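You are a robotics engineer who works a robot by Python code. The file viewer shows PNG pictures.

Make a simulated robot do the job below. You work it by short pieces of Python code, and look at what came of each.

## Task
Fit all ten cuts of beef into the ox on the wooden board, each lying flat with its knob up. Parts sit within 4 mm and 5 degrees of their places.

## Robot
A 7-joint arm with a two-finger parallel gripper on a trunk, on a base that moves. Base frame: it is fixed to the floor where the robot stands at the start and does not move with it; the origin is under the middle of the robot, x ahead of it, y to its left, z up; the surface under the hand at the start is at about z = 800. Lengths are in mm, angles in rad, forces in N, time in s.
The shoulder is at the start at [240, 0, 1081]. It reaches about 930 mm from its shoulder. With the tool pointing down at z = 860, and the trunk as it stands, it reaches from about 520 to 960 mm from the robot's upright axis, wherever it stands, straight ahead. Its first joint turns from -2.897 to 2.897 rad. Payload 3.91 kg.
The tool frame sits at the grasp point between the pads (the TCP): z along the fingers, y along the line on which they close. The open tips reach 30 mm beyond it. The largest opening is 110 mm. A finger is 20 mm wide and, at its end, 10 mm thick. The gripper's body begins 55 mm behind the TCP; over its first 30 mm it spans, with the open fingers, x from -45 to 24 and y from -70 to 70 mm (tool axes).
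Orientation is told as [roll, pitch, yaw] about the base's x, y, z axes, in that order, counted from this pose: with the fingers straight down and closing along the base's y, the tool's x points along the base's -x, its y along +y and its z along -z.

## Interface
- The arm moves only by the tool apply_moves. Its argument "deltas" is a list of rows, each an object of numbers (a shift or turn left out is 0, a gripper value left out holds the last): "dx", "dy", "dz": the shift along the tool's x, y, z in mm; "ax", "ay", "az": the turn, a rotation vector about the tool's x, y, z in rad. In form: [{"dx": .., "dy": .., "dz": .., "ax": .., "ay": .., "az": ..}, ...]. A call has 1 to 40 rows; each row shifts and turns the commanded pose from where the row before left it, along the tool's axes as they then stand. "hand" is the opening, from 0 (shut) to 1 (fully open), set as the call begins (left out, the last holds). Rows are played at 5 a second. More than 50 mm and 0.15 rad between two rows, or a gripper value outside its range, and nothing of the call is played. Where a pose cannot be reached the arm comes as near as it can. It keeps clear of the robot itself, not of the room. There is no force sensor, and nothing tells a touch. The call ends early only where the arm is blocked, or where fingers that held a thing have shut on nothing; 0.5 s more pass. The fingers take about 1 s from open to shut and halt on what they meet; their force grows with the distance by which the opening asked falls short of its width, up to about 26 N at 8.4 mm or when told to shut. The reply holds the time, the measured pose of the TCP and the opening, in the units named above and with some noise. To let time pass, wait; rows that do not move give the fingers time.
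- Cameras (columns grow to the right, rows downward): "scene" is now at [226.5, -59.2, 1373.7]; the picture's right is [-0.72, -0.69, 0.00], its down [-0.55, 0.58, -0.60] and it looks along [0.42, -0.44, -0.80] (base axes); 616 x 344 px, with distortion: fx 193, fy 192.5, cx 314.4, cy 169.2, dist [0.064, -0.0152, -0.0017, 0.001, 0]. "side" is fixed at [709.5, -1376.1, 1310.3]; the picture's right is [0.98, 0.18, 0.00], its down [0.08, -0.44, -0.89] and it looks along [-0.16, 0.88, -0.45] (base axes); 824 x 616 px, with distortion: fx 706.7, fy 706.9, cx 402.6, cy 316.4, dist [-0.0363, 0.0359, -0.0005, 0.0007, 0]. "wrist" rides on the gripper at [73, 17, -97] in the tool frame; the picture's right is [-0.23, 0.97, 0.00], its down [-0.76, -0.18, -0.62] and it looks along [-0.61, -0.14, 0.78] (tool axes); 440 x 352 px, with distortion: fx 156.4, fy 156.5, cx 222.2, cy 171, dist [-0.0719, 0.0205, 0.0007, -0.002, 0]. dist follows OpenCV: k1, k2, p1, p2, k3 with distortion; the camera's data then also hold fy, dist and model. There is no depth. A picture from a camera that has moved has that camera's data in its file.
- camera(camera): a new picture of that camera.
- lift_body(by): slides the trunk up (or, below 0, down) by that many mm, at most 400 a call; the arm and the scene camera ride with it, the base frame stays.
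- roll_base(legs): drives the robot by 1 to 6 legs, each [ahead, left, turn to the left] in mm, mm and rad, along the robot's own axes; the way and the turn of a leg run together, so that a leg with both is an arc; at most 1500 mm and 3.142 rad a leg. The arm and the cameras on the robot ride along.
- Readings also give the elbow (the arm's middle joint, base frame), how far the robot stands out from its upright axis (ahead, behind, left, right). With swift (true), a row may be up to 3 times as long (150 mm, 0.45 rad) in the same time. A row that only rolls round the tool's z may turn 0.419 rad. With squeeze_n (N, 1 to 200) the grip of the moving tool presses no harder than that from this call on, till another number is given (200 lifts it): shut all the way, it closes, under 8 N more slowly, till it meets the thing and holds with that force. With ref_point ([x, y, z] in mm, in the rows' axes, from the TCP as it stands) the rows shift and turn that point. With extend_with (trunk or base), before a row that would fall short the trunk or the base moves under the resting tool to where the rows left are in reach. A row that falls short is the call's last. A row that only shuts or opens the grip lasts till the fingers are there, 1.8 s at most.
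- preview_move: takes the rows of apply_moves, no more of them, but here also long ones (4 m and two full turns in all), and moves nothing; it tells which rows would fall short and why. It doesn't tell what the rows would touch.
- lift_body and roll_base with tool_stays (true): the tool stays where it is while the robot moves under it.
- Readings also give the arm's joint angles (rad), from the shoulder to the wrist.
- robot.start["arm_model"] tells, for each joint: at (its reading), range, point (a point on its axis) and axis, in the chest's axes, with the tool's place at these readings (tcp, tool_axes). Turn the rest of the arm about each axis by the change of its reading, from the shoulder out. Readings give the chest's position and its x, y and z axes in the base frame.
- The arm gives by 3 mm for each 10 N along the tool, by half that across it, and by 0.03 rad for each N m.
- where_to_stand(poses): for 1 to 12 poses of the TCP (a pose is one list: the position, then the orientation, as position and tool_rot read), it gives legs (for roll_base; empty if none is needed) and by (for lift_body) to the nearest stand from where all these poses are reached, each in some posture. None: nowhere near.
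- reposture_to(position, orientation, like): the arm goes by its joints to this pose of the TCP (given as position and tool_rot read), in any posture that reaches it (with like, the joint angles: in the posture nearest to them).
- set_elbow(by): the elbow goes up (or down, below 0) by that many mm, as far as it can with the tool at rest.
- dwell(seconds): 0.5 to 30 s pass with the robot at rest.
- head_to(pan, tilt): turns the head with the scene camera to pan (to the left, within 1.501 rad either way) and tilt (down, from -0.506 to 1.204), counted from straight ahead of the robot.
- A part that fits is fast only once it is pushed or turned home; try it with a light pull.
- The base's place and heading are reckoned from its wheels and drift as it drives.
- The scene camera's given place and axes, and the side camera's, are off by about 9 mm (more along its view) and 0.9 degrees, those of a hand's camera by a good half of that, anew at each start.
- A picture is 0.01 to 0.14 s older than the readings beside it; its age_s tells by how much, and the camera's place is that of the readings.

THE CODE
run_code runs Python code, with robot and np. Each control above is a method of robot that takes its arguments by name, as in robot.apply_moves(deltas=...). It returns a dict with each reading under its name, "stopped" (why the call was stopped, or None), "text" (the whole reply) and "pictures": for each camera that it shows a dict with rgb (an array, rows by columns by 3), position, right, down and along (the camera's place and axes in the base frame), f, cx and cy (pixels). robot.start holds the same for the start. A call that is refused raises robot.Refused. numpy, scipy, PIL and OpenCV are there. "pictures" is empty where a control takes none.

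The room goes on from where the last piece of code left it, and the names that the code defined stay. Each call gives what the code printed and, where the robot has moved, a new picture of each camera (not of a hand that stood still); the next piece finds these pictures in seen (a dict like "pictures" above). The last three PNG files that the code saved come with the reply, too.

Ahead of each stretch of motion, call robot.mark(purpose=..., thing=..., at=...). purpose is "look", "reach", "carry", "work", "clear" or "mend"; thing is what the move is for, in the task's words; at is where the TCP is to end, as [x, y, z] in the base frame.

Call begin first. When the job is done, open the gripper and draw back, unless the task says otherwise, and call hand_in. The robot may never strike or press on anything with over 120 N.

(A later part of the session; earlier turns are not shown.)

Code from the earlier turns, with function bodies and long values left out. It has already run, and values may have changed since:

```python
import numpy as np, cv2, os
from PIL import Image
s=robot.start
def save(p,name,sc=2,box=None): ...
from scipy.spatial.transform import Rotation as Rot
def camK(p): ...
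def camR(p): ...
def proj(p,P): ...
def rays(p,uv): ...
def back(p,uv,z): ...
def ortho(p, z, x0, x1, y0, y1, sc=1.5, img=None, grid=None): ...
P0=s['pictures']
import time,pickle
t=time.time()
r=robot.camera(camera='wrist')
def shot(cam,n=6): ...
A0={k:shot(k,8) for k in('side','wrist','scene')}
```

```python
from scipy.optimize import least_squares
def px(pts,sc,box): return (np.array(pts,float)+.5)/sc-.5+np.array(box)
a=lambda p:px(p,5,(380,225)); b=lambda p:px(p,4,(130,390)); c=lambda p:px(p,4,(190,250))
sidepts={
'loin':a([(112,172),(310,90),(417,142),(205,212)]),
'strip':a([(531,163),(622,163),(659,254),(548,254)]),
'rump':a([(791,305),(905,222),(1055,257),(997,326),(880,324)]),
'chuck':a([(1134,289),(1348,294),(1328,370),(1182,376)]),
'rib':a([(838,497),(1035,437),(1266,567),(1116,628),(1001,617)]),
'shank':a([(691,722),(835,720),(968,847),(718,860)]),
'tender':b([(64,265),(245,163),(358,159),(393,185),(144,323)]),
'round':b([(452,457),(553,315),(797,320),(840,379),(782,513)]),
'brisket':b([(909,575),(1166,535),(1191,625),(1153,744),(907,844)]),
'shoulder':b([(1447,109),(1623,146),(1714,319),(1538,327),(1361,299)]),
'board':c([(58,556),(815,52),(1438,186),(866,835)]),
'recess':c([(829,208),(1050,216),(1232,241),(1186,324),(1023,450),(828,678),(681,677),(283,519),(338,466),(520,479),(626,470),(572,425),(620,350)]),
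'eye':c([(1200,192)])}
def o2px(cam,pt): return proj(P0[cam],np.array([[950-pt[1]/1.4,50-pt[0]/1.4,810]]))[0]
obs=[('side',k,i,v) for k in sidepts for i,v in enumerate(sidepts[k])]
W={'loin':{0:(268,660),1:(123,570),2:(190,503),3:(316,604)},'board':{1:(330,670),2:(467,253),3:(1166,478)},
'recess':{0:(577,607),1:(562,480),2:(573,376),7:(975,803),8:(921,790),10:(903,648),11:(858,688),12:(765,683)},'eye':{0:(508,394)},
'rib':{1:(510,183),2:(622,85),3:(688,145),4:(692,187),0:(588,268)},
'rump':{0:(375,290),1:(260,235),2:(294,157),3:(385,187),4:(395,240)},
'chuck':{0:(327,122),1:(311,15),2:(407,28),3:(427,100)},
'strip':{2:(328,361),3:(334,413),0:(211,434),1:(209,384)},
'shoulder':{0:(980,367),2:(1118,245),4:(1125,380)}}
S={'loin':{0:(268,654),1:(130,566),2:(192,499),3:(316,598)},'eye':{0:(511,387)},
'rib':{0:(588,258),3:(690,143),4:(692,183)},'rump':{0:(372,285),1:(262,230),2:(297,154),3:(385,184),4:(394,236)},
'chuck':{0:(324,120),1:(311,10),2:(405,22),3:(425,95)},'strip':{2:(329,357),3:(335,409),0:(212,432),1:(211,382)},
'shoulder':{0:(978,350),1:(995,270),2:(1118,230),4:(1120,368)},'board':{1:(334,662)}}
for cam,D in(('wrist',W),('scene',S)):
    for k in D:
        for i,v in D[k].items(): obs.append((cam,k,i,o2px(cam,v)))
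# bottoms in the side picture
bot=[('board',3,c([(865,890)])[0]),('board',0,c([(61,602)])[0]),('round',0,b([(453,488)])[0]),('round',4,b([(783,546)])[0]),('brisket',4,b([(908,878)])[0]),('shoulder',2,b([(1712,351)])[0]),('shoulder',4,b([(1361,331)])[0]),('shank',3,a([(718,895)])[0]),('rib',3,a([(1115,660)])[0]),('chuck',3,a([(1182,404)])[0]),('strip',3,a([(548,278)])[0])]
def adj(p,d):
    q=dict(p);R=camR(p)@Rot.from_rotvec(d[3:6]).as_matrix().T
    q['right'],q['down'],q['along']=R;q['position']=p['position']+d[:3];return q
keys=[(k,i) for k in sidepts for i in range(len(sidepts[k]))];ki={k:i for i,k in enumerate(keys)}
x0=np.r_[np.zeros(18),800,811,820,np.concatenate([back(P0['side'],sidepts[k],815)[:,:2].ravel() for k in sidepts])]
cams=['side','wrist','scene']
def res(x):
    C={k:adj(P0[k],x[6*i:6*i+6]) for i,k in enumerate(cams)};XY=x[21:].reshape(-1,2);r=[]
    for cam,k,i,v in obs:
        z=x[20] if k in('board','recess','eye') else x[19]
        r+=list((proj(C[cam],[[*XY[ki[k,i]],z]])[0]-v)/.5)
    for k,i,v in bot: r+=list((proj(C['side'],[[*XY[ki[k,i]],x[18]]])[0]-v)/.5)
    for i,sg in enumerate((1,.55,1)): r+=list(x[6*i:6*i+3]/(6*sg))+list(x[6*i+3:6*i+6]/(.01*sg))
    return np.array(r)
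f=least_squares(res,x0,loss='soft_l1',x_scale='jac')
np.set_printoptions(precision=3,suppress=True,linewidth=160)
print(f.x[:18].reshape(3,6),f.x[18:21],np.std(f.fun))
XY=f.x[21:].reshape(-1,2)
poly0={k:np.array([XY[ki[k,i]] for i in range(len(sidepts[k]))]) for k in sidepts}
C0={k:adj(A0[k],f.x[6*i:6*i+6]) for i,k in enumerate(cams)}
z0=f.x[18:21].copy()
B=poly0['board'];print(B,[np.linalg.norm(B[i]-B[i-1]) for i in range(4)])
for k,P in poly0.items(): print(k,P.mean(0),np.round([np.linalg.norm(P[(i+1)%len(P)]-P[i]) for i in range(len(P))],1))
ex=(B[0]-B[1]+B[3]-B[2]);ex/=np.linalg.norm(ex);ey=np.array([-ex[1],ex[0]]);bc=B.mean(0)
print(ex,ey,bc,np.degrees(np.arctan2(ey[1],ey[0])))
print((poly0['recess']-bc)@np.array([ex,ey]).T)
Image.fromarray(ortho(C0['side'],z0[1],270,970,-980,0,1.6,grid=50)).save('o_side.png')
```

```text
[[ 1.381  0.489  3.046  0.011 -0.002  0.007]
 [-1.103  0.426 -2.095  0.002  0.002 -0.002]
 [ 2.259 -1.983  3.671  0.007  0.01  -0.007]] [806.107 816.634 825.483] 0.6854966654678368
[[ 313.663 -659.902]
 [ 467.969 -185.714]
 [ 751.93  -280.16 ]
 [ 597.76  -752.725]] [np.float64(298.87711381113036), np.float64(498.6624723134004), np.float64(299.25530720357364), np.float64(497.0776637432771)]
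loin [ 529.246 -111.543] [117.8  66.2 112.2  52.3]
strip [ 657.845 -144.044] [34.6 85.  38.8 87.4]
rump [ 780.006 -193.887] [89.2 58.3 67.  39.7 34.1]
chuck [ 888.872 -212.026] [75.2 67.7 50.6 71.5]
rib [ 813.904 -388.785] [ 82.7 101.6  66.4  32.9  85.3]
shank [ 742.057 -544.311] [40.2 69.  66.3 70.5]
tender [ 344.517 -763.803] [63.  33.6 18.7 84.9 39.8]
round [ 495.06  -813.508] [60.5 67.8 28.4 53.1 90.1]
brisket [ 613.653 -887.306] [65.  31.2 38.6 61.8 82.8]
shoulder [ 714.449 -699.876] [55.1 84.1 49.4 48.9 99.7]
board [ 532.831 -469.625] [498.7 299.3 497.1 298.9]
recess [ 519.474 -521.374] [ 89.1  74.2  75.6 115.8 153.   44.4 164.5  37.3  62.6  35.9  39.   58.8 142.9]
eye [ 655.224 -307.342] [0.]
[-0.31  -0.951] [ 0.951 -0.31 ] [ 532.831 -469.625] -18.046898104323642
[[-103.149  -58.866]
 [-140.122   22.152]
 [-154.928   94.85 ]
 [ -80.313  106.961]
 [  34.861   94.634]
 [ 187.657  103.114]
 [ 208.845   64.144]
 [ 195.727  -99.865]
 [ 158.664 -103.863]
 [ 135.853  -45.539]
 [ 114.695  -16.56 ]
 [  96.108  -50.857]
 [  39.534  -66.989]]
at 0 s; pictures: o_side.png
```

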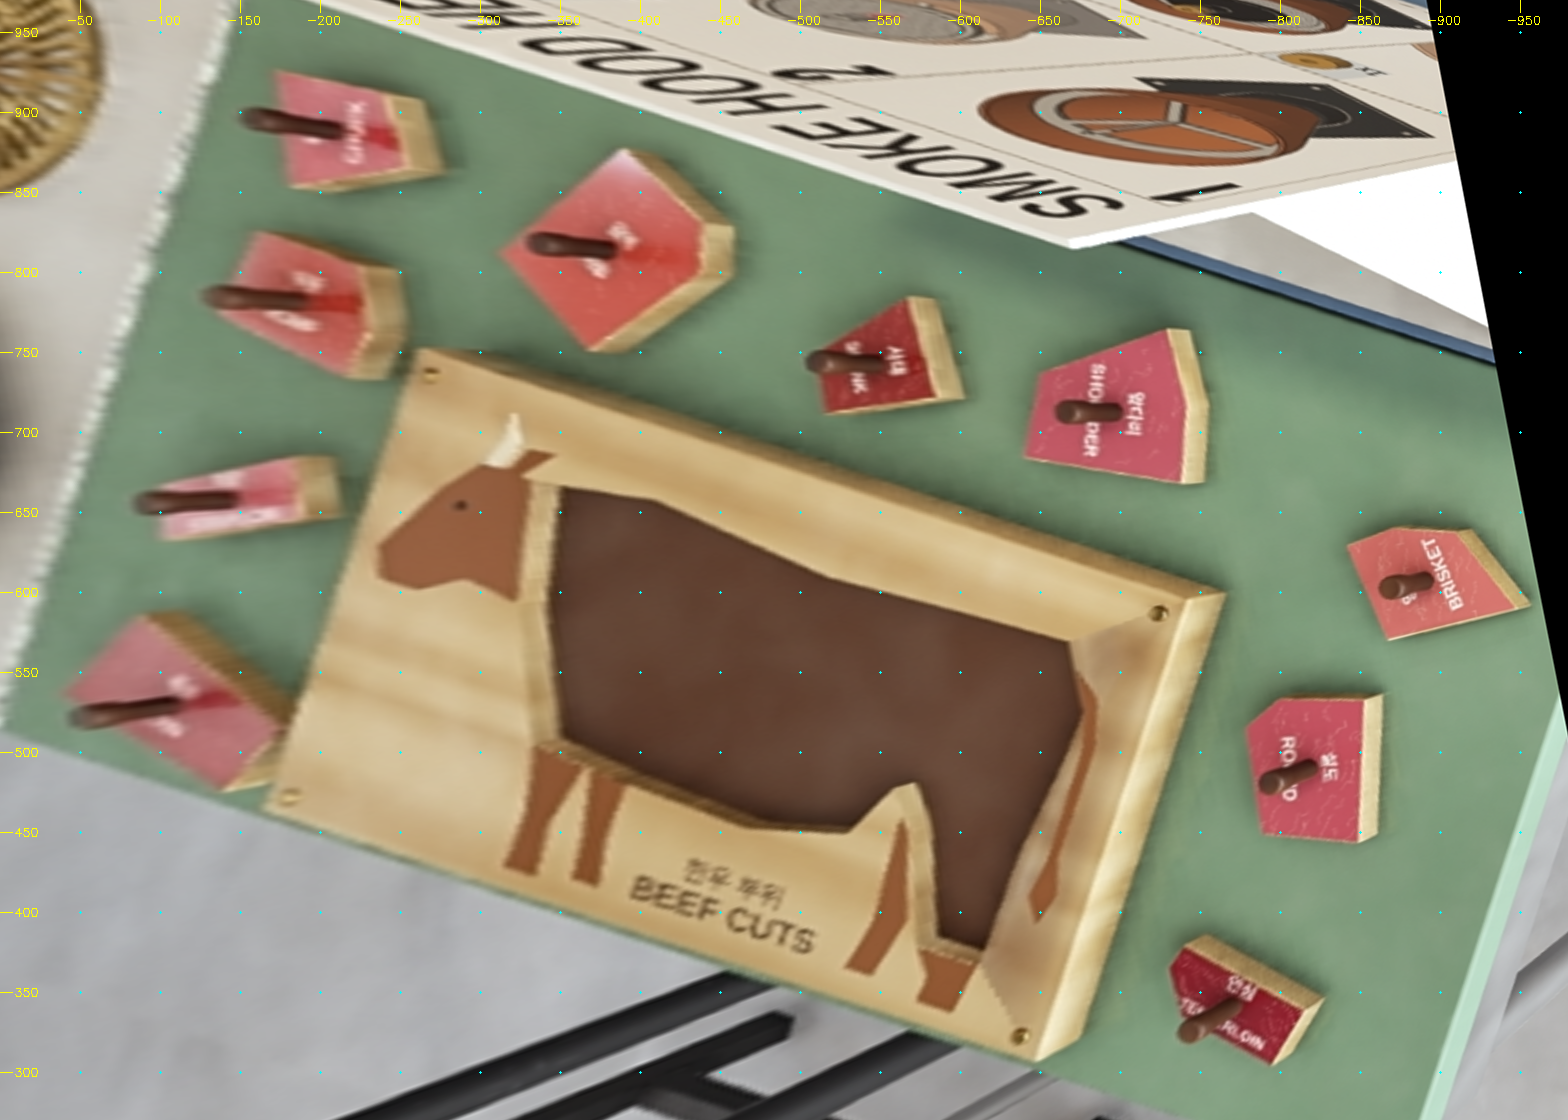

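```python
def area(P): x,y=P.T;return .5*np.sum(x*np.roll(y,-1)-y*np.roll(x,-1))
def cen(P):
    x,y=P.T;cr=x*np.roll(y,-1)-y*np.roll(x,-1);return np.array([np.sum((x+np.roll(x,-1))*cr),np.sum((y+np.roll(y,-1))*cr)])/(3*cr.sum())
def R2(t): return np.array([[np.cos(t),-np.sin(t)],[np.sin(t),np.cos(t)]])
names=['loin','strip','rump','chuck','rib','shank','tender','round','brisket','shoulder']
Bm=np.array([ex,ey])
rec=(poly0['recess']-bc)@Bm.T
print(area(rec),sum(area(poly0[k]) for k in names))
rot0=dict(brisket=-131,round=70,shoulder=77,shank=63,tender=9,chuck=-101,rib=25,rump=0,strip=-28,loin=17)
pos0=dict(chuck=(-115,65),loin=(-25,70),strip=(80,78),rump=(162,68),tender=(80,38),round=(160,0),shank=(172,-68),rib=(55,-15),shoulder=(-35,-5),brisket=(-100,-15))
def drawlay(L,rec,name):
    im=np.full((900,1500,3),255,np.uint8);T=lambda P:np.int32(np.c_[(P[:,0]+170)*3.7,(120-P[:,1])*3.7]*16)
    cv2.polylines(im,[T(rec)],True,(0,0,0),2,cv2.LINE_AA,4)
    for i,v in enumerate(T(rec)//16): cv2.putText(im,str(i),tuple(int(u) for u in v),0,.6,(0,0,0),2)
    for j,(k,P) in enumerate(L.items()):
        col=[(200,0,0),(0,150,0),(0,0,220),(200,120,0),(150,0,150)][j%5]
        cv2.polylines(im,[T(P)],True,col,1,cv2.LINE_AA,4);c_=cen(P)
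        cv2.putText(im,k,tuple(int(u) for u in T(c_[None])[0]//16),0,.6,col,1)
        for i,v in enumerate(T(c_+(P-c_)*.85)//16): cv2.putText(im,str(i),tuple(int(u) for u in v),0,.5,col,1)
    Image.fromarray(im).save(name)
L={k:((poly0[k]-cen(poly0[k]))@R2(np.radians(rot0[k])).T)@Bm.T+pos0[k] for k in names}
drawlay(L,rec,'lay.png')
```

```text
-55139.72192721989 -52805.612914351346
at 0 s; pictures: lay.png
```

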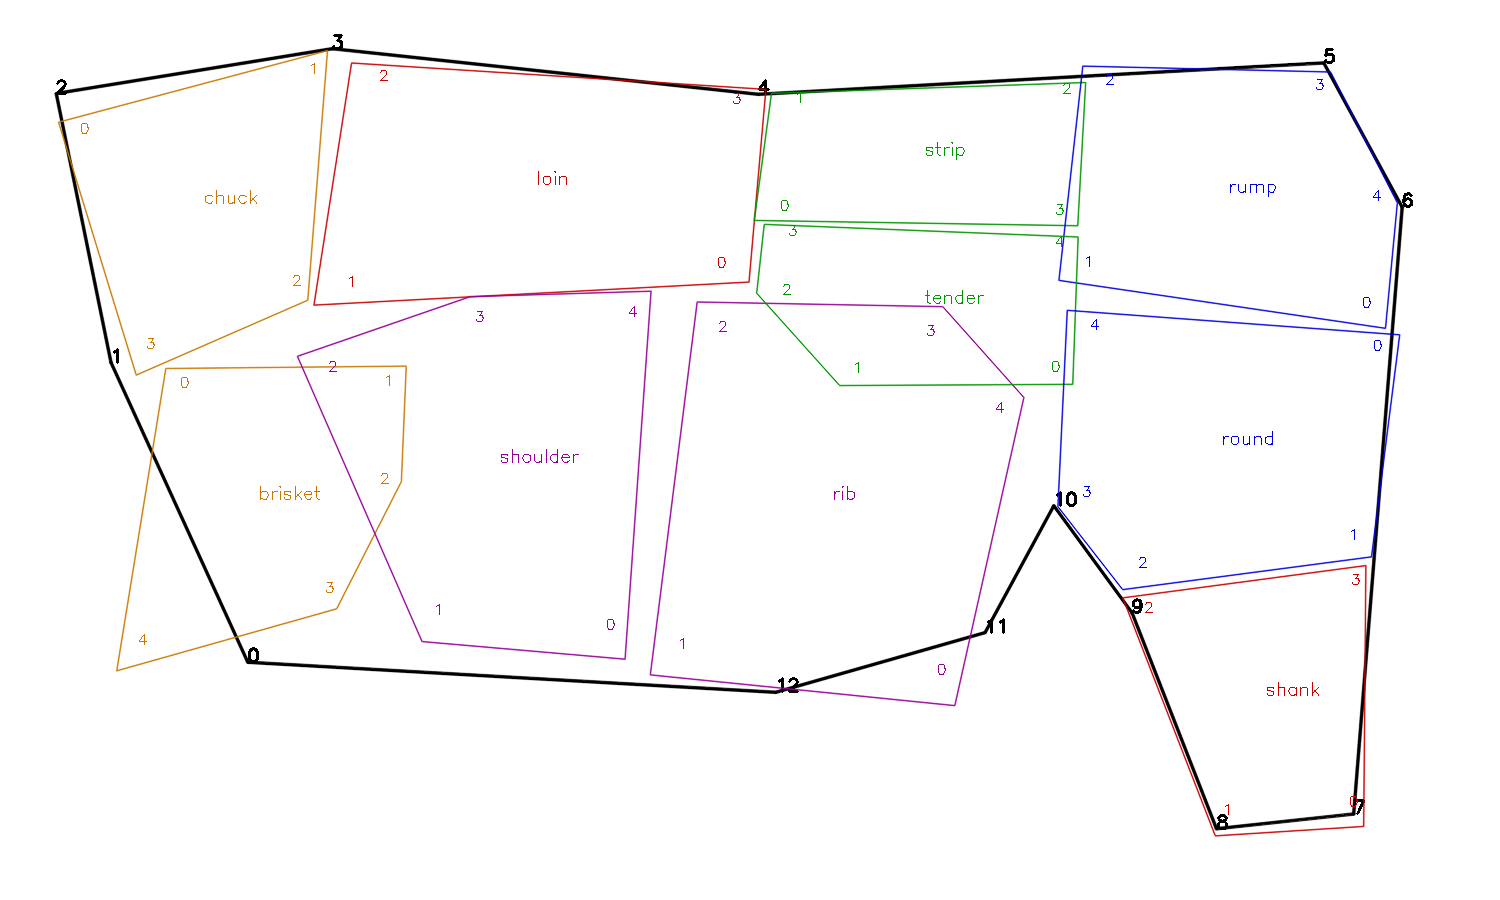

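```python
def tri(obs):
    A=np.zeros((3,3));b_=np.zeros(3)
    for p,uv in obs:
        r=rays(p,[uv])[0];r/=np.linalg.norm(r);M=np.eye(3)-np.outer(r,r);A+=M;b_+=M@p['position']
    return np.linalg.solve(A,b_)
for su,cu in(((708,233),(290,34)),((603,443),(378,14))):
    X=tri([(C0['side'],su),(C0['scene'],cu)]);print('sign',X,(X[:2]-bc)@Bm.T,proj(C0['scene'],X[None]))
print('table',(back(C0['side'],[(434,236),(44,494),(680,283),(535,614)],806)[:,:2]-bc)@Bm.T)
print('robot',(-bc)@Bm.T)
pos0.update(brisket=(76,-22),rib=(0,-12),shoulder=(-83,-5),chuck=(-115,68),loin=(-28,70),strip=(77,78),tender=(77,38),rump=(163,67))
poses=[]
th=np.arctan2(ey[1],ey[0])
for k in names:
    c_=cen(poly0[k]);t_=bc+np.array(pos0[k])@Bm
    print(k,(c_-bc)@Bm.T,pos0[k])
    poses.append([*map(float,c_),850.,0,0,float(th-np.radians(rot0[k]))])
for k in('shank','rib'):
    t_=bc+np.array(pos0[k])@Bm;poses.append([*map(float,t_),860.,0,0,float(th)])
print(robot.where_to_stand(poses=poses)['text'])
print([m for m in dir(robot) if not m.startswith('_')])
save(A0['side'],'s.png',2,(0,0,520,616))
```

```text
sign [ 894.282 -633.038 1069.179] [ 43.397 394.294] [[290.107  34.216]]
sign [  761.087 -1034.124  1072.207] [466.015 391.907] [[377.79   13.748]]
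table [[-464.561 -172.074]
 [ 472.829 -173.233]
 [-460.965  327.315]
 [ 365.468  342.176]]
robot [-281.453 -652.105]
loin [-341.502 -113.851] (-28, 70)
strip [-347.492   18.318] (77, 78)
rump [-344.737  148.801] (163, 67)
chuck [-357.18   257.371] (-115, 68)
rib [-171.629  239.036] (0, -12)
shank [  8.565 223.595] (172, -68)
tender [344.272 -88.627] (77, 38)
round [344.158  67.537] (160, 0)
brisket [376.855 201.097] (76, -22)
shoulder [159.391 241.367] (-83, -5)
legs: [[75.0, -300.0, 0.0]]
by: -100.0
['Refused', 'start']
at 0 s; pictures: scene, wrist, side, s.png
```

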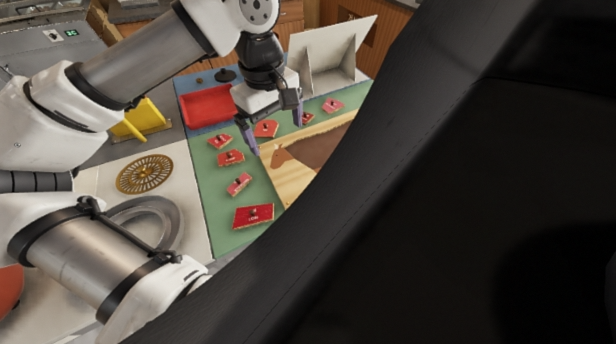

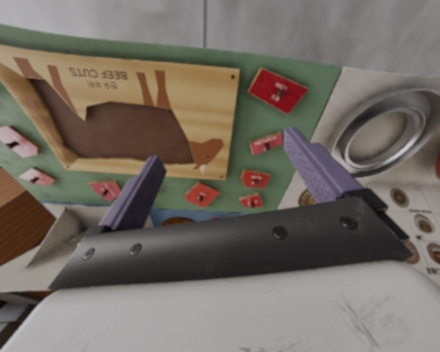

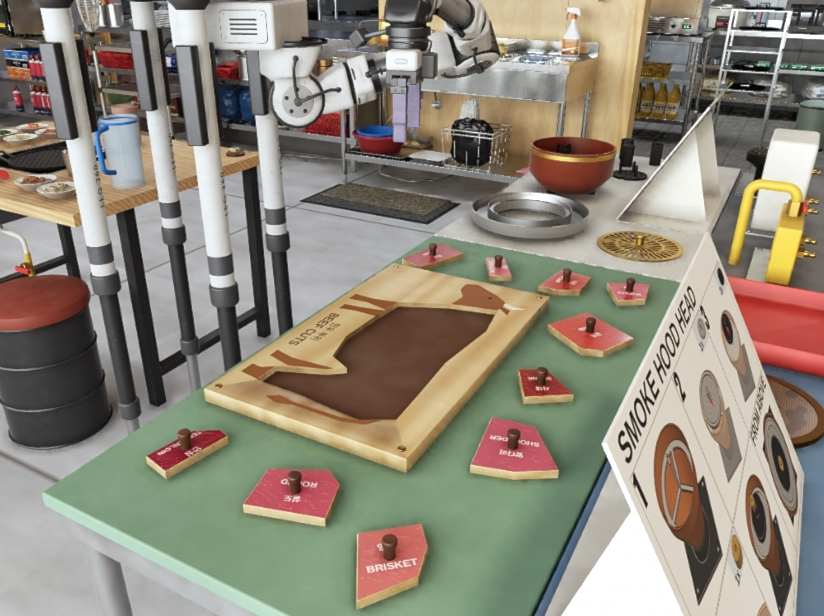

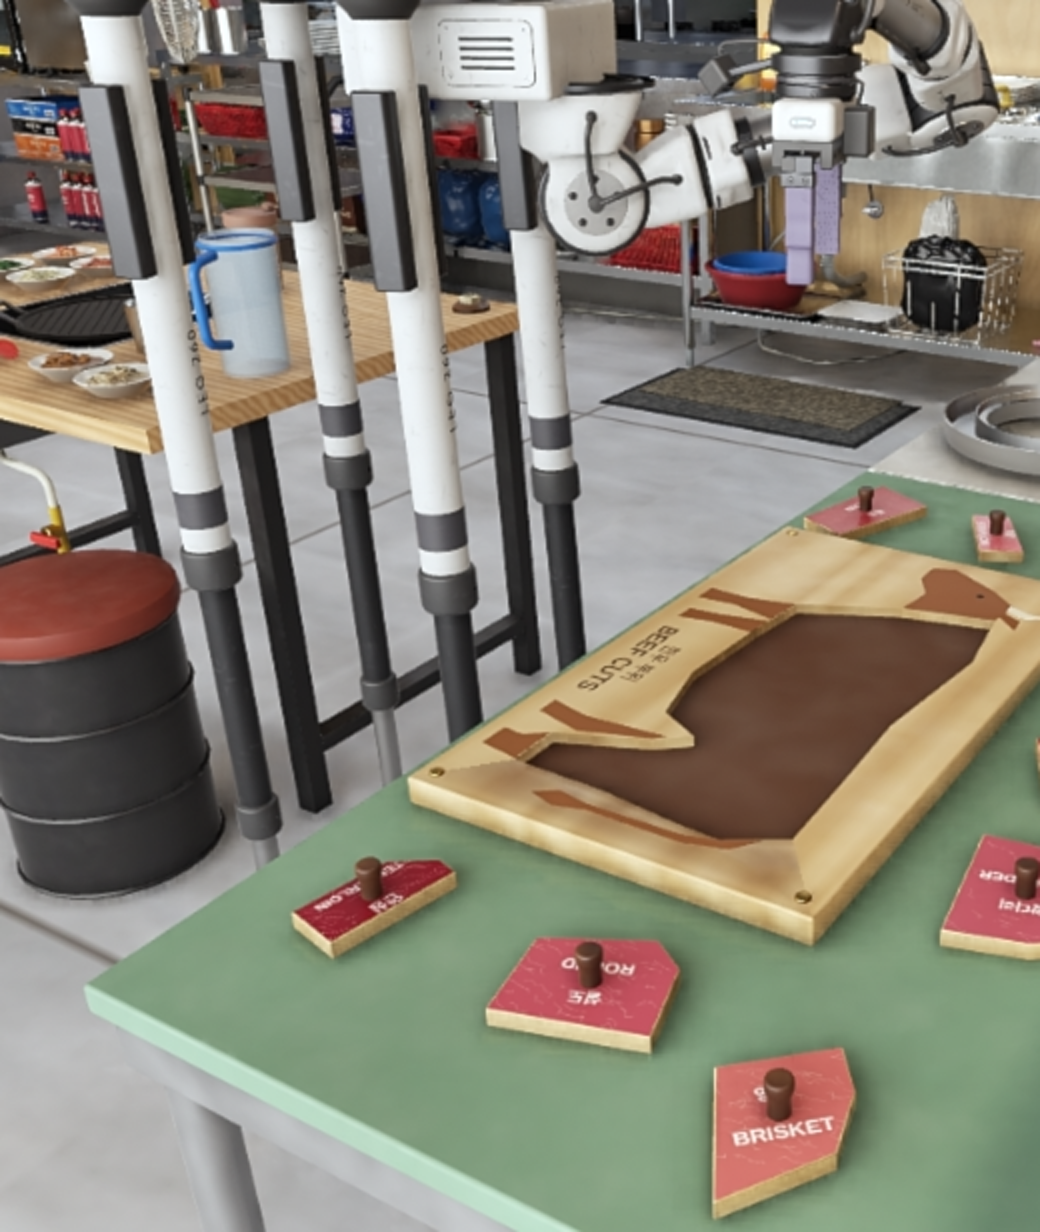

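```python
print('drum',back(C0['side'],[(110,425),(60,446),(10,440)],0))
print('table legs',back(C0['side'],[(158,404),(263,336)],0), back(C0['side'],[(80,215),(258,152)],750))
AM=s['arm_model']
def fk(q):
    R=np.eye(3);t=np.zeros(3);pts=[]
    for i in range(7):
        ax=np.array(AM['axis'][i]);ax/=np.linalg.norm(ax);p=np.array(AM['point'][i])
        pts.append(R@p+t)
        Ri=Rot.from_rotvec(ax*(q[i]-AM['at'][i])).as_matrix()
        t=R@(p-Ri@p)+t;R=R@Ri
    return R@np.array(AM['tcp'])+t,R@np.array(AM['tool_axes']).T,pts
R0=np.diag([-1.,1,-1])
def Rtool(rpy): return Rot.from_euler('xyz',rpy).as_matrix()@R0
rng=np.array(AM['range'])
def ik(p,yaw,q0):
    Rt=Rtool([0,0,yaw])
    def r(q):
        P,R,pts=fk(q);return np.r_[P-p,200*Rot.from_matrix(R@Rt.T).as_rotvec(),.02*(pts[3][2]-100)]
    f=least_squares(r,np.clip(q0,rng[:,0]+1e-3,rng[:,1]-1e-3),bounds=(rng[:,0],rng[:,1]));return f.x,np.linalg.norm(f.fun[:6])
st=np.array([-20,-570])
for k in names:
    for lab,B_,yw,z in(('pick',(cen(poly0[k])-bc)@Bm.T,90-rot0[k],850),('place',np.array(pos0[k]),90,860)):
        d=B_-st;p=np.array([d[1]-141,-d[0],z-1081]);q0=np.array(AM['at']);q0[6]=2.3-np.radians(yw)
        q,e=ik(p,np.radians(yw),q0);print(k,lab,q,round(e,2))
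```

```text
drum [[-557.311  283.818    0.   ]
 [-647.149  152.003    0.   ]
 [-819.038  148.709    0.   ]]
table legs [[-465.524  426.834   -0.   ]
 [-295.031  960.195    0.   ]] [[-418.506  160.819  750.   ]
 [-224.452  899.084  750.   ]]
loin pick [-2.034  1.875  1.811  2.206  1.456  1.202  1.754] 0.0
loin place [-1.064  1.873  1.785  2.167  1.43   1.229  0.524] 0.0
strip pick [-1.643  1.882  1.877  1.893  1.355  1.192  0.921] 0.0
strip place [-0.775  1.874  1.798  2.103  1.413  1.227  0.306] 0.0
rump pick [-1.252  1.895  2.022  1.485  1.179  1.176  1.492] 0.0
rump place [-0.544  1.875  1.811  2.042  1.395  1.226  0.141] 0.0
chuck pick [-0.766  1.924  2.566  0.917  0.596  1.143  0.078] 0.0
chuck place [-1.262  1.873  1.791  2.137  1.422  1.228  0.756] 0.0
rib pick [-0.887  1.897  2.046  1.437  1.152  1.174  1.622] 0.0
rib place [-1.116  1.869  1.743  2.427  1.498  1.236  0.298] 0.0
shank pick [-0.667  1.89   1.975  1.593  1.234  1.181  1.877] 0.0
shank place [-0.535  1.869  1.745  2.407  1.493  1.235 -0.262] 0.0
tender pick [ 0.022  1.878  1.843  2.039  1.404  1.197 -0.26 ] 0.0
tender place [-0.819  1.872  1.773  2.231  1.447  1.231  0.211] 0.0
round pick [-0.012  1.888  1.951  1.656  1.262  1.184  1.271] 0.0
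round place [-0.585  1.871  1.771  2.246  1.451  1.231 -0.04 ] 0.0
brisket pick [ 0.309  1.924  2.409  1.022  0.76   1.143 -1.702] 0.0
brisket place [-0.87   1.869  1.744  2.414  1.494  1.235  0.065] 0.0
shoulder pick [-0.292  1.899  2.072  1.389  1.123  1.171  1.995] 0.0
shoulder place [-1.351  1.869  1.748  2.388  1.488  1.235  0.575] 0.0
at 0 s; pictures: none, as the robot has not moved
```

```python
st=np.array([-15,-565]);d=bc+st@Bm
V=np.array([[np.sin(th),-(1-np.cos(th))],[1-np.cos(th),np.sin(th)]])/th
al=np.linalg.solve(V,d);print(d,al)
e=d+R2(th)@np.array([505.4,-230.6])
robot.mark(purpose='reach',thing='cuts of beef (stand in front of the wooden board)',at=[float(e[0]),float(e[1]),1097.])
r=robot.roll_base(legs=[[float(al[0]),float(al[1]),float(th)]]);print(r['text'])
robot.mark(purpose='look',thing='ox on the wooden board',at=r['position'])
r=robot.head_to(pan=0.0,tilt=0.85);print(r['text']);last=r
```

```text
[   0.274 -280.329] [  44.42  -277.964]
clock: 2.8
position: [409.2, -649.2, 1097.1]
tool_rot: [0.0, 0.001, -0.318]
width: 110.1
joint angles: [-0.38, 1.785, 1.044, 2.114, 1.094, 1.887, 1.272]
elbow: [580.4, -355.0, 1175.8]
trunk travel left (down, up): [-596.0, 87.0]
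robot x, y, heading: [3.8, -276.3, -0.32]
stands out: [645.0, 340.0, 340.0, 340.0]
chest position: [134.5, -316.5, 1079.9]
chest axes: [[0.9501, -0.312, -0.0001], [0.312, 0.9501, -0.0001], [0.0002, 0.0001, 1.0]]
head pan, tilt: [-0.81, 0.925]
clock: 4.4
position: [408.9, -649.7, 1097.1]
tool_rot: [0.0, 0.001, -0.318]
width: 110.1
joint angles: [-0.38, 1.785, 1.044, 2.114, 1.094, 1.887, 1.272]
elbow: [580.4, -355.0, 1175.8]
trunk travel left (down, up): [-596.0, 87.0]
robot x, y, heading: [3.8, -276.6, -0.32]
stands out: [645.0, 340.0, 340.0, 340.0]
chest position: [134.3, -317.0, 1080.0]
chest axes: [[0.95, -0.3121, 0.0], [0.3121, 0.95, 0.0], [0.0, 0.0, 1.0]]
head pan, tilt: [-0.002, 0.852]
at 4 s; pictures: scene, wrist, side
```

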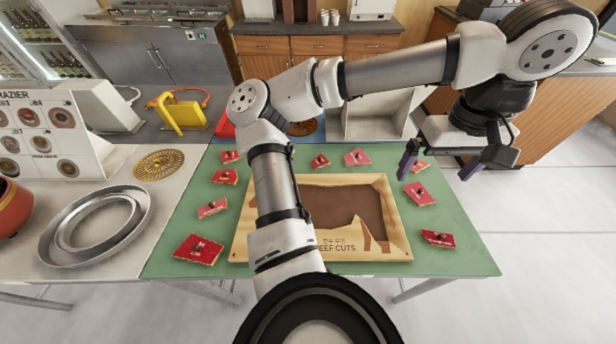

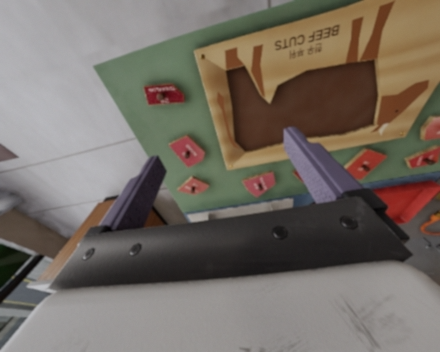

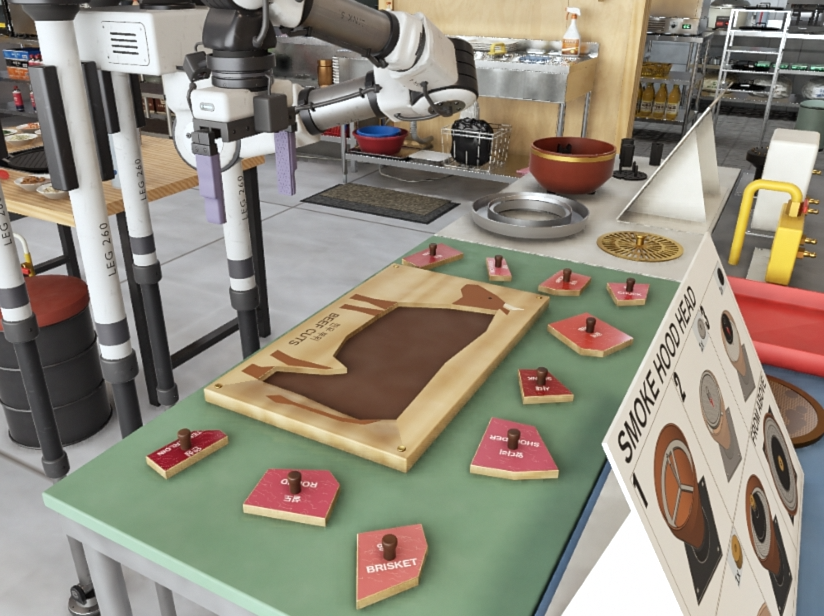

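```python
IM=[]
def grab(cam,tag,n=8):
    p=shot(cam,n);p['tag']=tag;p['read']={k:v for k,v in last.items() if k not in('pictures','text')};IM.append(p);return p
for k in A0: A0[k]['tag']='start';A0[k]['read']={a:v for a,v in s.items() if a not in('pictures','text')};IM.append(A0[k])
grab('wrist','stand',12);grab('scene','stand',4)
cmd={'p':np.array([409.05,-649.45,1097.1]),'R':Rtool([0,0.0005,-0.318])}
def yawof(R): return Rot.from_matrix(R@R0.T).as_euler('xyz')[2]
cmd['yaw']=-0.318
def rows_to(poses):
    p,R=cmd['p'].copy(),cmd['R'].copy();rows=[]
    for P,Rn in poses:
        d=R.T@(P-p);a_=Rot.from_matrix(R.T@Rn).as_rotvec()
        rows.append(dict(zip(('dx','dy','dz','ax','ay','az'),[float(v) for v in np.r_[d,a_]])));p,R=P,Rn
    return rows
LOG=[]
def play(poses,yaw,**kw):
    global last
    rows=rows_to(poses)
    r=robot.apply_moves(deltas=rows,**kw);last=r
    cmd['p'],cmd['R']=poses[-1][0].copy(),poses[-1][1].copy();cmd['yaw']=yaw
    LOG.append((cmd['p'].copy(),yaw,{k:v for k,v in r.items() if k not in('pictures','text')}))
    print('t',r['clock'],'stop',r['stopped'],'rows',len(rows),'cmd',cmd['p'],round(yaw,4),'meas',r['position'],r['tool_rot'],'w',r['width'],'\n  q',r['joint angles'],'elbow',r['elbow'],'chest',r['chest position'])
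    return r
def plan(ctrl,yaw,vmax=45,wmax=.14,ys=(0,1),tilt=(0,0),nmin=2):
    # Bezier through control points, eased; yaw turns over the share ys of the rows
    from math import comb
    Cp=np.vstack([cmd['p'],ctrl]);n=len(Cp)-1;t=np.linspace(0,1,400)
    c_=sum(comb(n,i)*((1-t)**(n-i)*t**i)[:,None]*Cp[i] for i in range(n+1))
    sL=np.r_[0,np.cumsum(np.linalg.norm(np.diff(c_,axis=0),axis=1))]+t*1e-9
    e0=Rot.from_matrix(cmd['R']@R0.T).as_euler('xyz')
    def ease(u,a=.2):
        u=np.clip(u,0,1);return np.where(u<a,u*u/(2*a),np.where(u>1-a,1-a-(1-u)**2/(2*a),u-a/2))/(1-a)
    for N in range(nmin,41):
        u=np.arange(N+1)/N;ss=ease(u)*sL[-1];w=ease((u-ys[0])/(ys[1]-ys[0]),.1);yw=cmd['yaw']+(yaw-cmd['yaw'])*w
        if np.diff(ss).max()<=vmax and np.abs(np.diff(yw)).max()<=wmax: break
    P=np.stack([np.interp(ss,sL,c_[:,i]) for i in range(3)],1)
    return [(P[i],Rtool([e0[0]+(tilt[0]-e0[0])*w[i],e0[1]+(tilt[1]-e0[1])*w[i],yw[i]])) for i in range(1,N+1)]
g=cen(poly0['shank']);pre=np.r_[g,895.];yw=th+np.radians(27)
mid=cmd['p']+(pre-cmd['p'])*.6
print(robot.preview_move(deltas=rows_to(plan([pre],yw)))['text'])
robot.mark(purpose='reach',thing='shank',at=[float(g[0]),float(g[1]),850.])
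ym=th+np.radians(16)
r=play(plan([mid],ym),ym,hand=0.36);print(r['pictures'].keys())
p=grab('wrist','way1',12);save(p,'w1.png',3)
r=play(plan([pre],yw),yw)
p=grab('wrist','pre_shank',12);save(p,'w2.png',3);p=grab('side','pre_shank',3);grab('scene','pre_shank',3)
```

```text
every row is in reach
t 6.3 stop None rows 7 cmd [ 609.283 -588.003  975.84 ] -0.0357 meas [608.0, -590.0, 975.5] [0.0, 0.005, -0.038] w 39.4 
  q [-0.747, 1.728, 1.412, 1.953, 1.361, 1.656, 1.634] elbow [565.3, -233.1, 1144.7] chest [134.2, -317.0, 1080.0]
dict_keys([])
t 7.7 stop None rows 5 cmd [ 742.772 -547.038  895.   ] 0.1563 meas [742.6, -548.5, 895.4] [0.001, 0.005, 0.154] w 39.4 
  q [-0.75, 1.623, 1.571, 1.602, 1.513, 1.573, 1.82] elbow [570.8, -231.4, 1097.0] chest [134.3, -317.0, 1080.0]
at 8 s; pictures: scene, wrist, side, w1.png, w2.png
```

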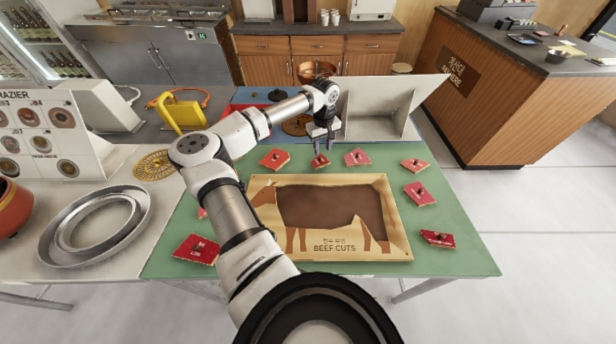

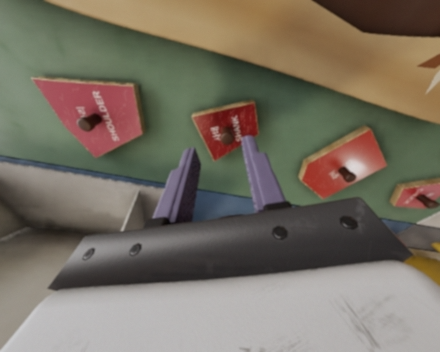

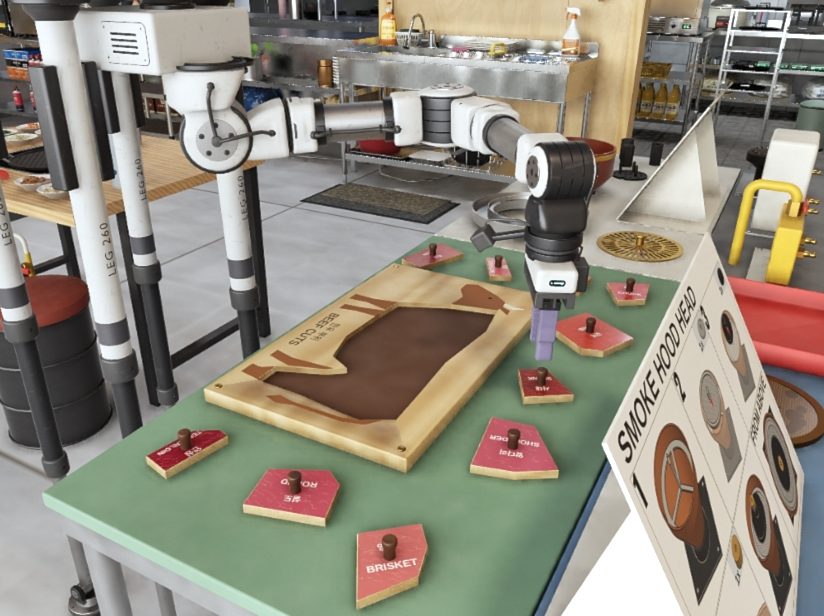

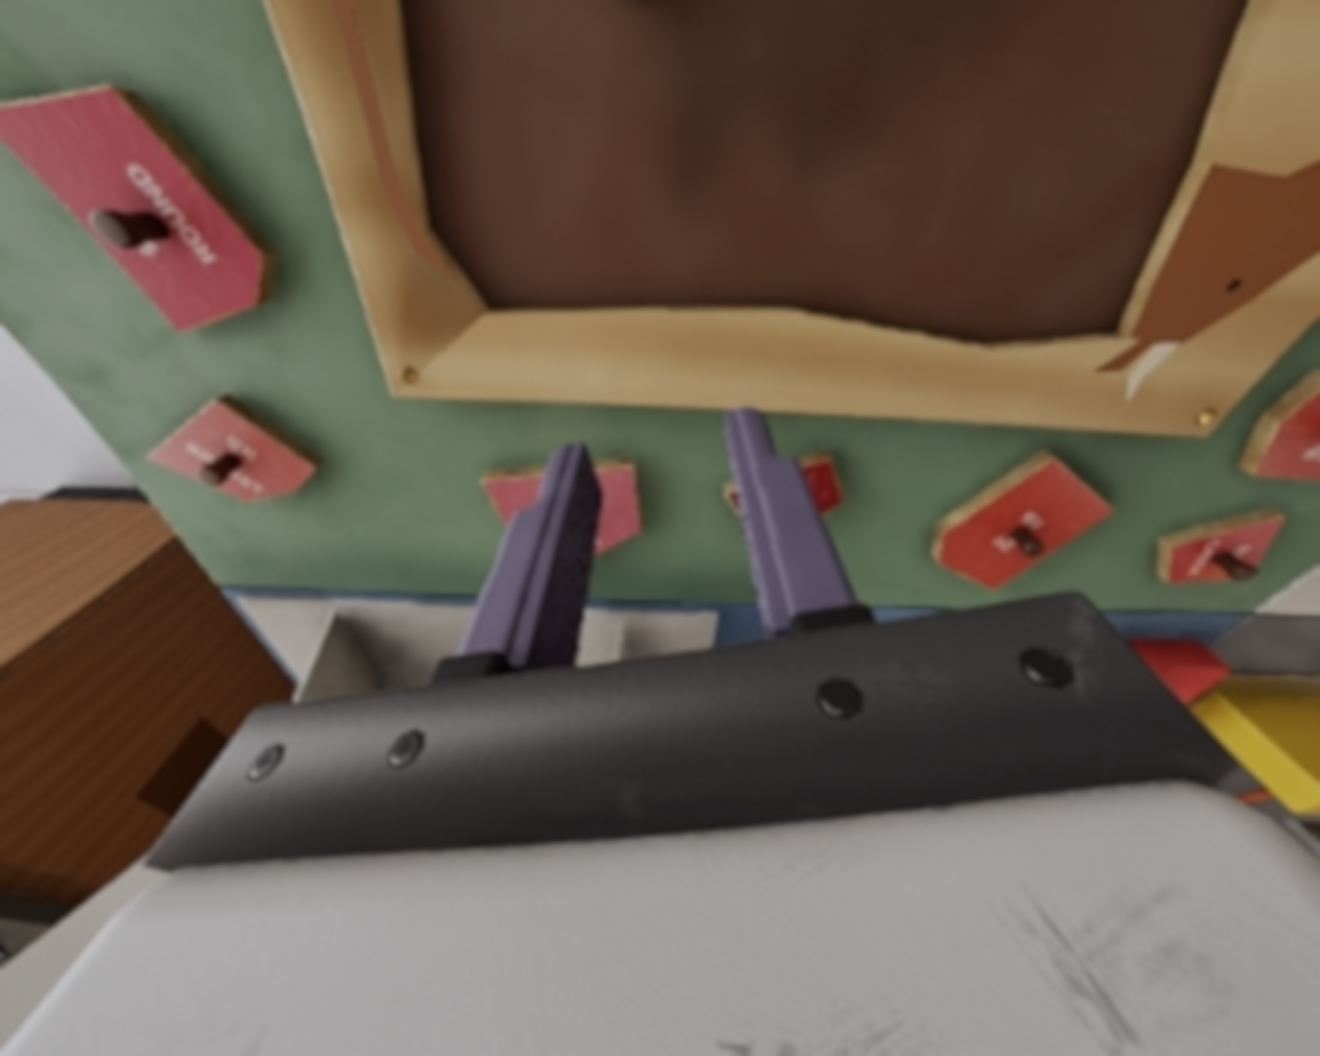

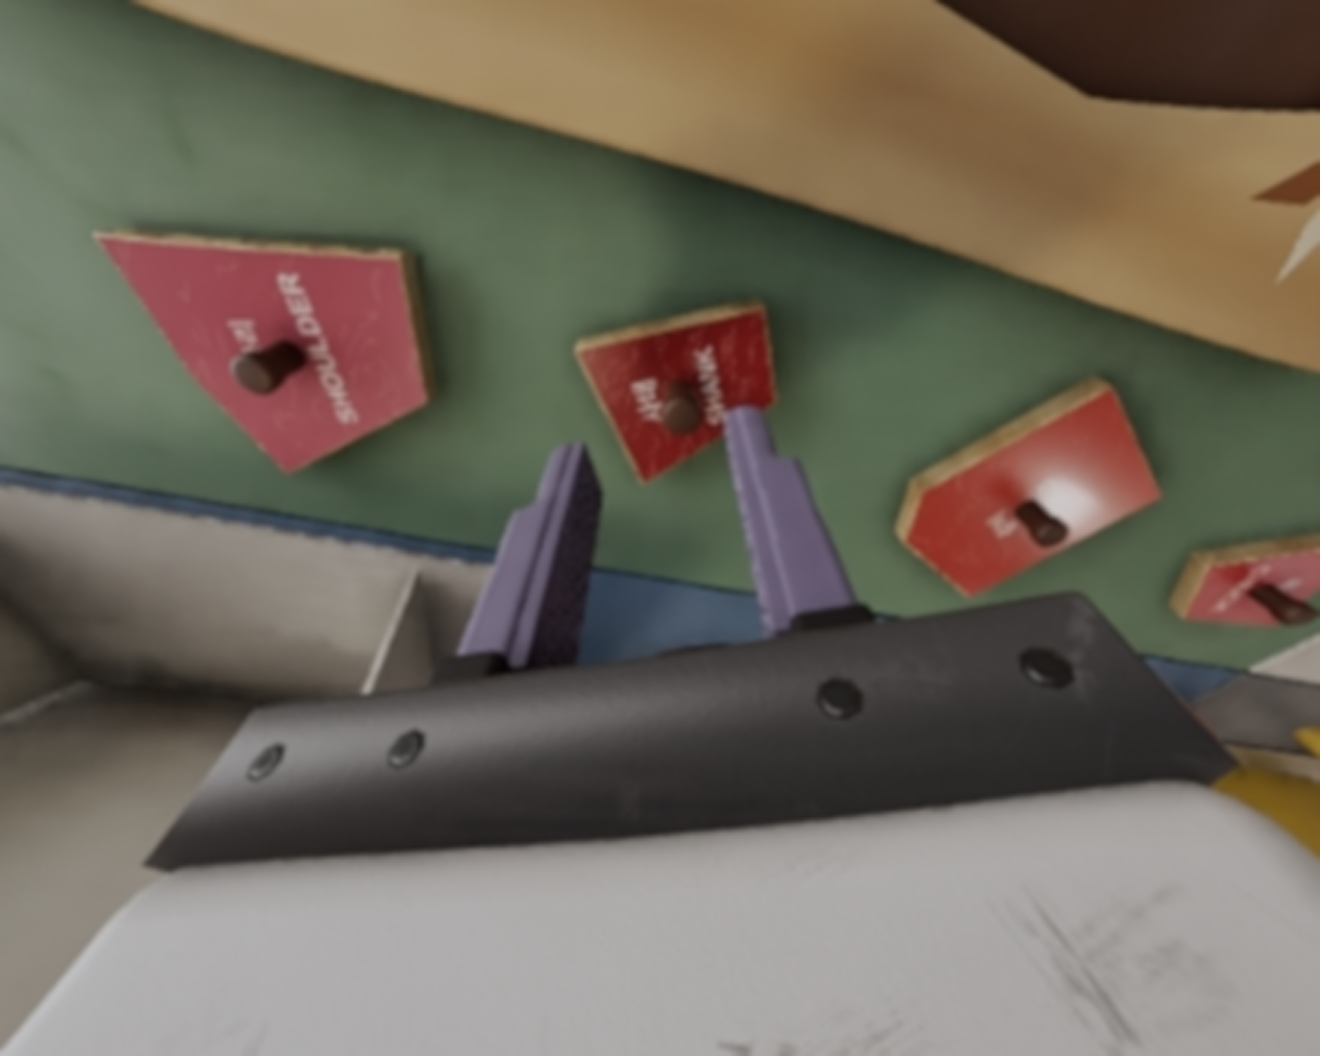

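```python
for p in IM:
    if p['cam']=='wrist':
        Rt=Rtool(p['read']['tool_rot']);print(p['tag'],Rt.T@(p['position']-p['read']['position']),1000*Rot.from_matrix(camR(p)@Rt).as_rotvec(),p['position_all'].std(0))
from scipy.ndimage import map_coordinates
from scipy.special import ndtr
def esf(p,A,B_):
    A=np.array(A,float);B_=np.array(B_,float);L_=np.linalg.norm(B_-A);t=(B_-A)/L_;n=np.array([-t[1],t[0]])
    yy,xx=np.mgrid[:p['rgb'].shape[0],:p['rgb'].shape[1]];u=(xx-A[0])*t[0]+(yy-A[1])*t[1];v=(xx-A[0])*n[0]+(yy-A[1])*n[1]
    m=(u>0)&(u<L_)&(abs(v)<5);u=u[m]/L_-.5;v=v[m];I=p['f32'][m]
    for gam in(1,1.5,2.2):
      out=[]
      for ch in range(3):
        mod=lambda x:((x[0]+x[6]*u).clip(1)**gam+((x[1]+x[7]*u).clip(1)**gam-(x[0]+x[6]*u).clip(1)**gam)*ndtr((v-x[2]-x[3]*u-x[4]*u*u)/x[5]))**(1/gam)
        f=least_squares(lambda x:mod(x)-I[:,ch],[I[v<-3,ch].mean(),I[v>3,ch].mean(),0,0,0,1,0,0]);out.append((round(f.x[2],2),round(f.x[5],2),round(f.fun.std(),2)))
      print(gam,np.array(out).ravel())
    w=v-f.x[2]-f.x[3]*u-f.x[4]*u*u
    print(np.round([I[abs(w-c)<.25,1].mean() for c in np.arange(-3.5,3.6,.5)],1))
w2=[p for p in IM if p['tag']=='pre_shank'][0];w1=[p for p in IM if p['tag']=='way1'][0]
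esf(w2,(322,6),(358,29));esf(w1,(134,6),(141,68));esf(IM[0],(402,413),(441,367))
save(w2,'w2.png',10,(180,85,280,175))
```

```text
start [ 72.1    17.302 -97.517] [  477.968   602.241 -1723.773] [0. 0. 0.]
stand [ 70.718  14.97  -96.529] [  479.614   603.941 -1722.919] [0. 0. 0.]
way1 [ 71.64   15.708 -98.143] [  475.885   602.411 -1722.494] [0. 0. 0.]
pre_shank [ 72.12   17.188 -98.623] [  479.219   603.68  -1726.785] [0. 0. 0.]
1 [0.23 0.86 1.66 0.2  0.83 1.58 0.21 0.69 1.88]
1.5 [0.38 0.85 1.59 0.37 0.81 1.52 0.34 0.67 1.85]
2.2 [0.56 0.82 1.52 0.56 0.77 1.46 0.51 0.64 1.81]
[ 25.2  24.7  23.9  24.9  31.1  44.7  63.4  81.8  97.6 107.9 112.8 114.  114.  113.4 112.9]
1 [0.77 1.18 3.36 0.67 1.13 3.42 0.72 0.96 3.24]
1.5 [0.96 1.16 3.29 0.88 1.1  3.37 0.9  0.95 3.21]
2.2 [1.2  1.13 3.21 1.14 1.06 3.32 1.12 0.92 3.18]
[21.1 20.6 21.8 26.4 34.8 45.7 57.1 66.7 74.8 81.3 85.3 88.4 89.1 90.2 91.3]
1 [-0.13  0.49  2.98 -0.14  0.49  3.1  -0.15  0.37  4.54]
1.5 [-0.07  0.48  2.98 -0.07  0.48  3.09 -0.09  0.37  4.54]
2.2 [ 0.01  0.47  2.97  0.03  0.47  3.09 -0.02  0.36  4.53]
[ 62.2  61.2  60.7  59.   57.   64.6  87.4 127.4 164.6 178.3 180.9 178.7 177.  176.2 175.3]
at 8 s; pictures: w2.png
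```

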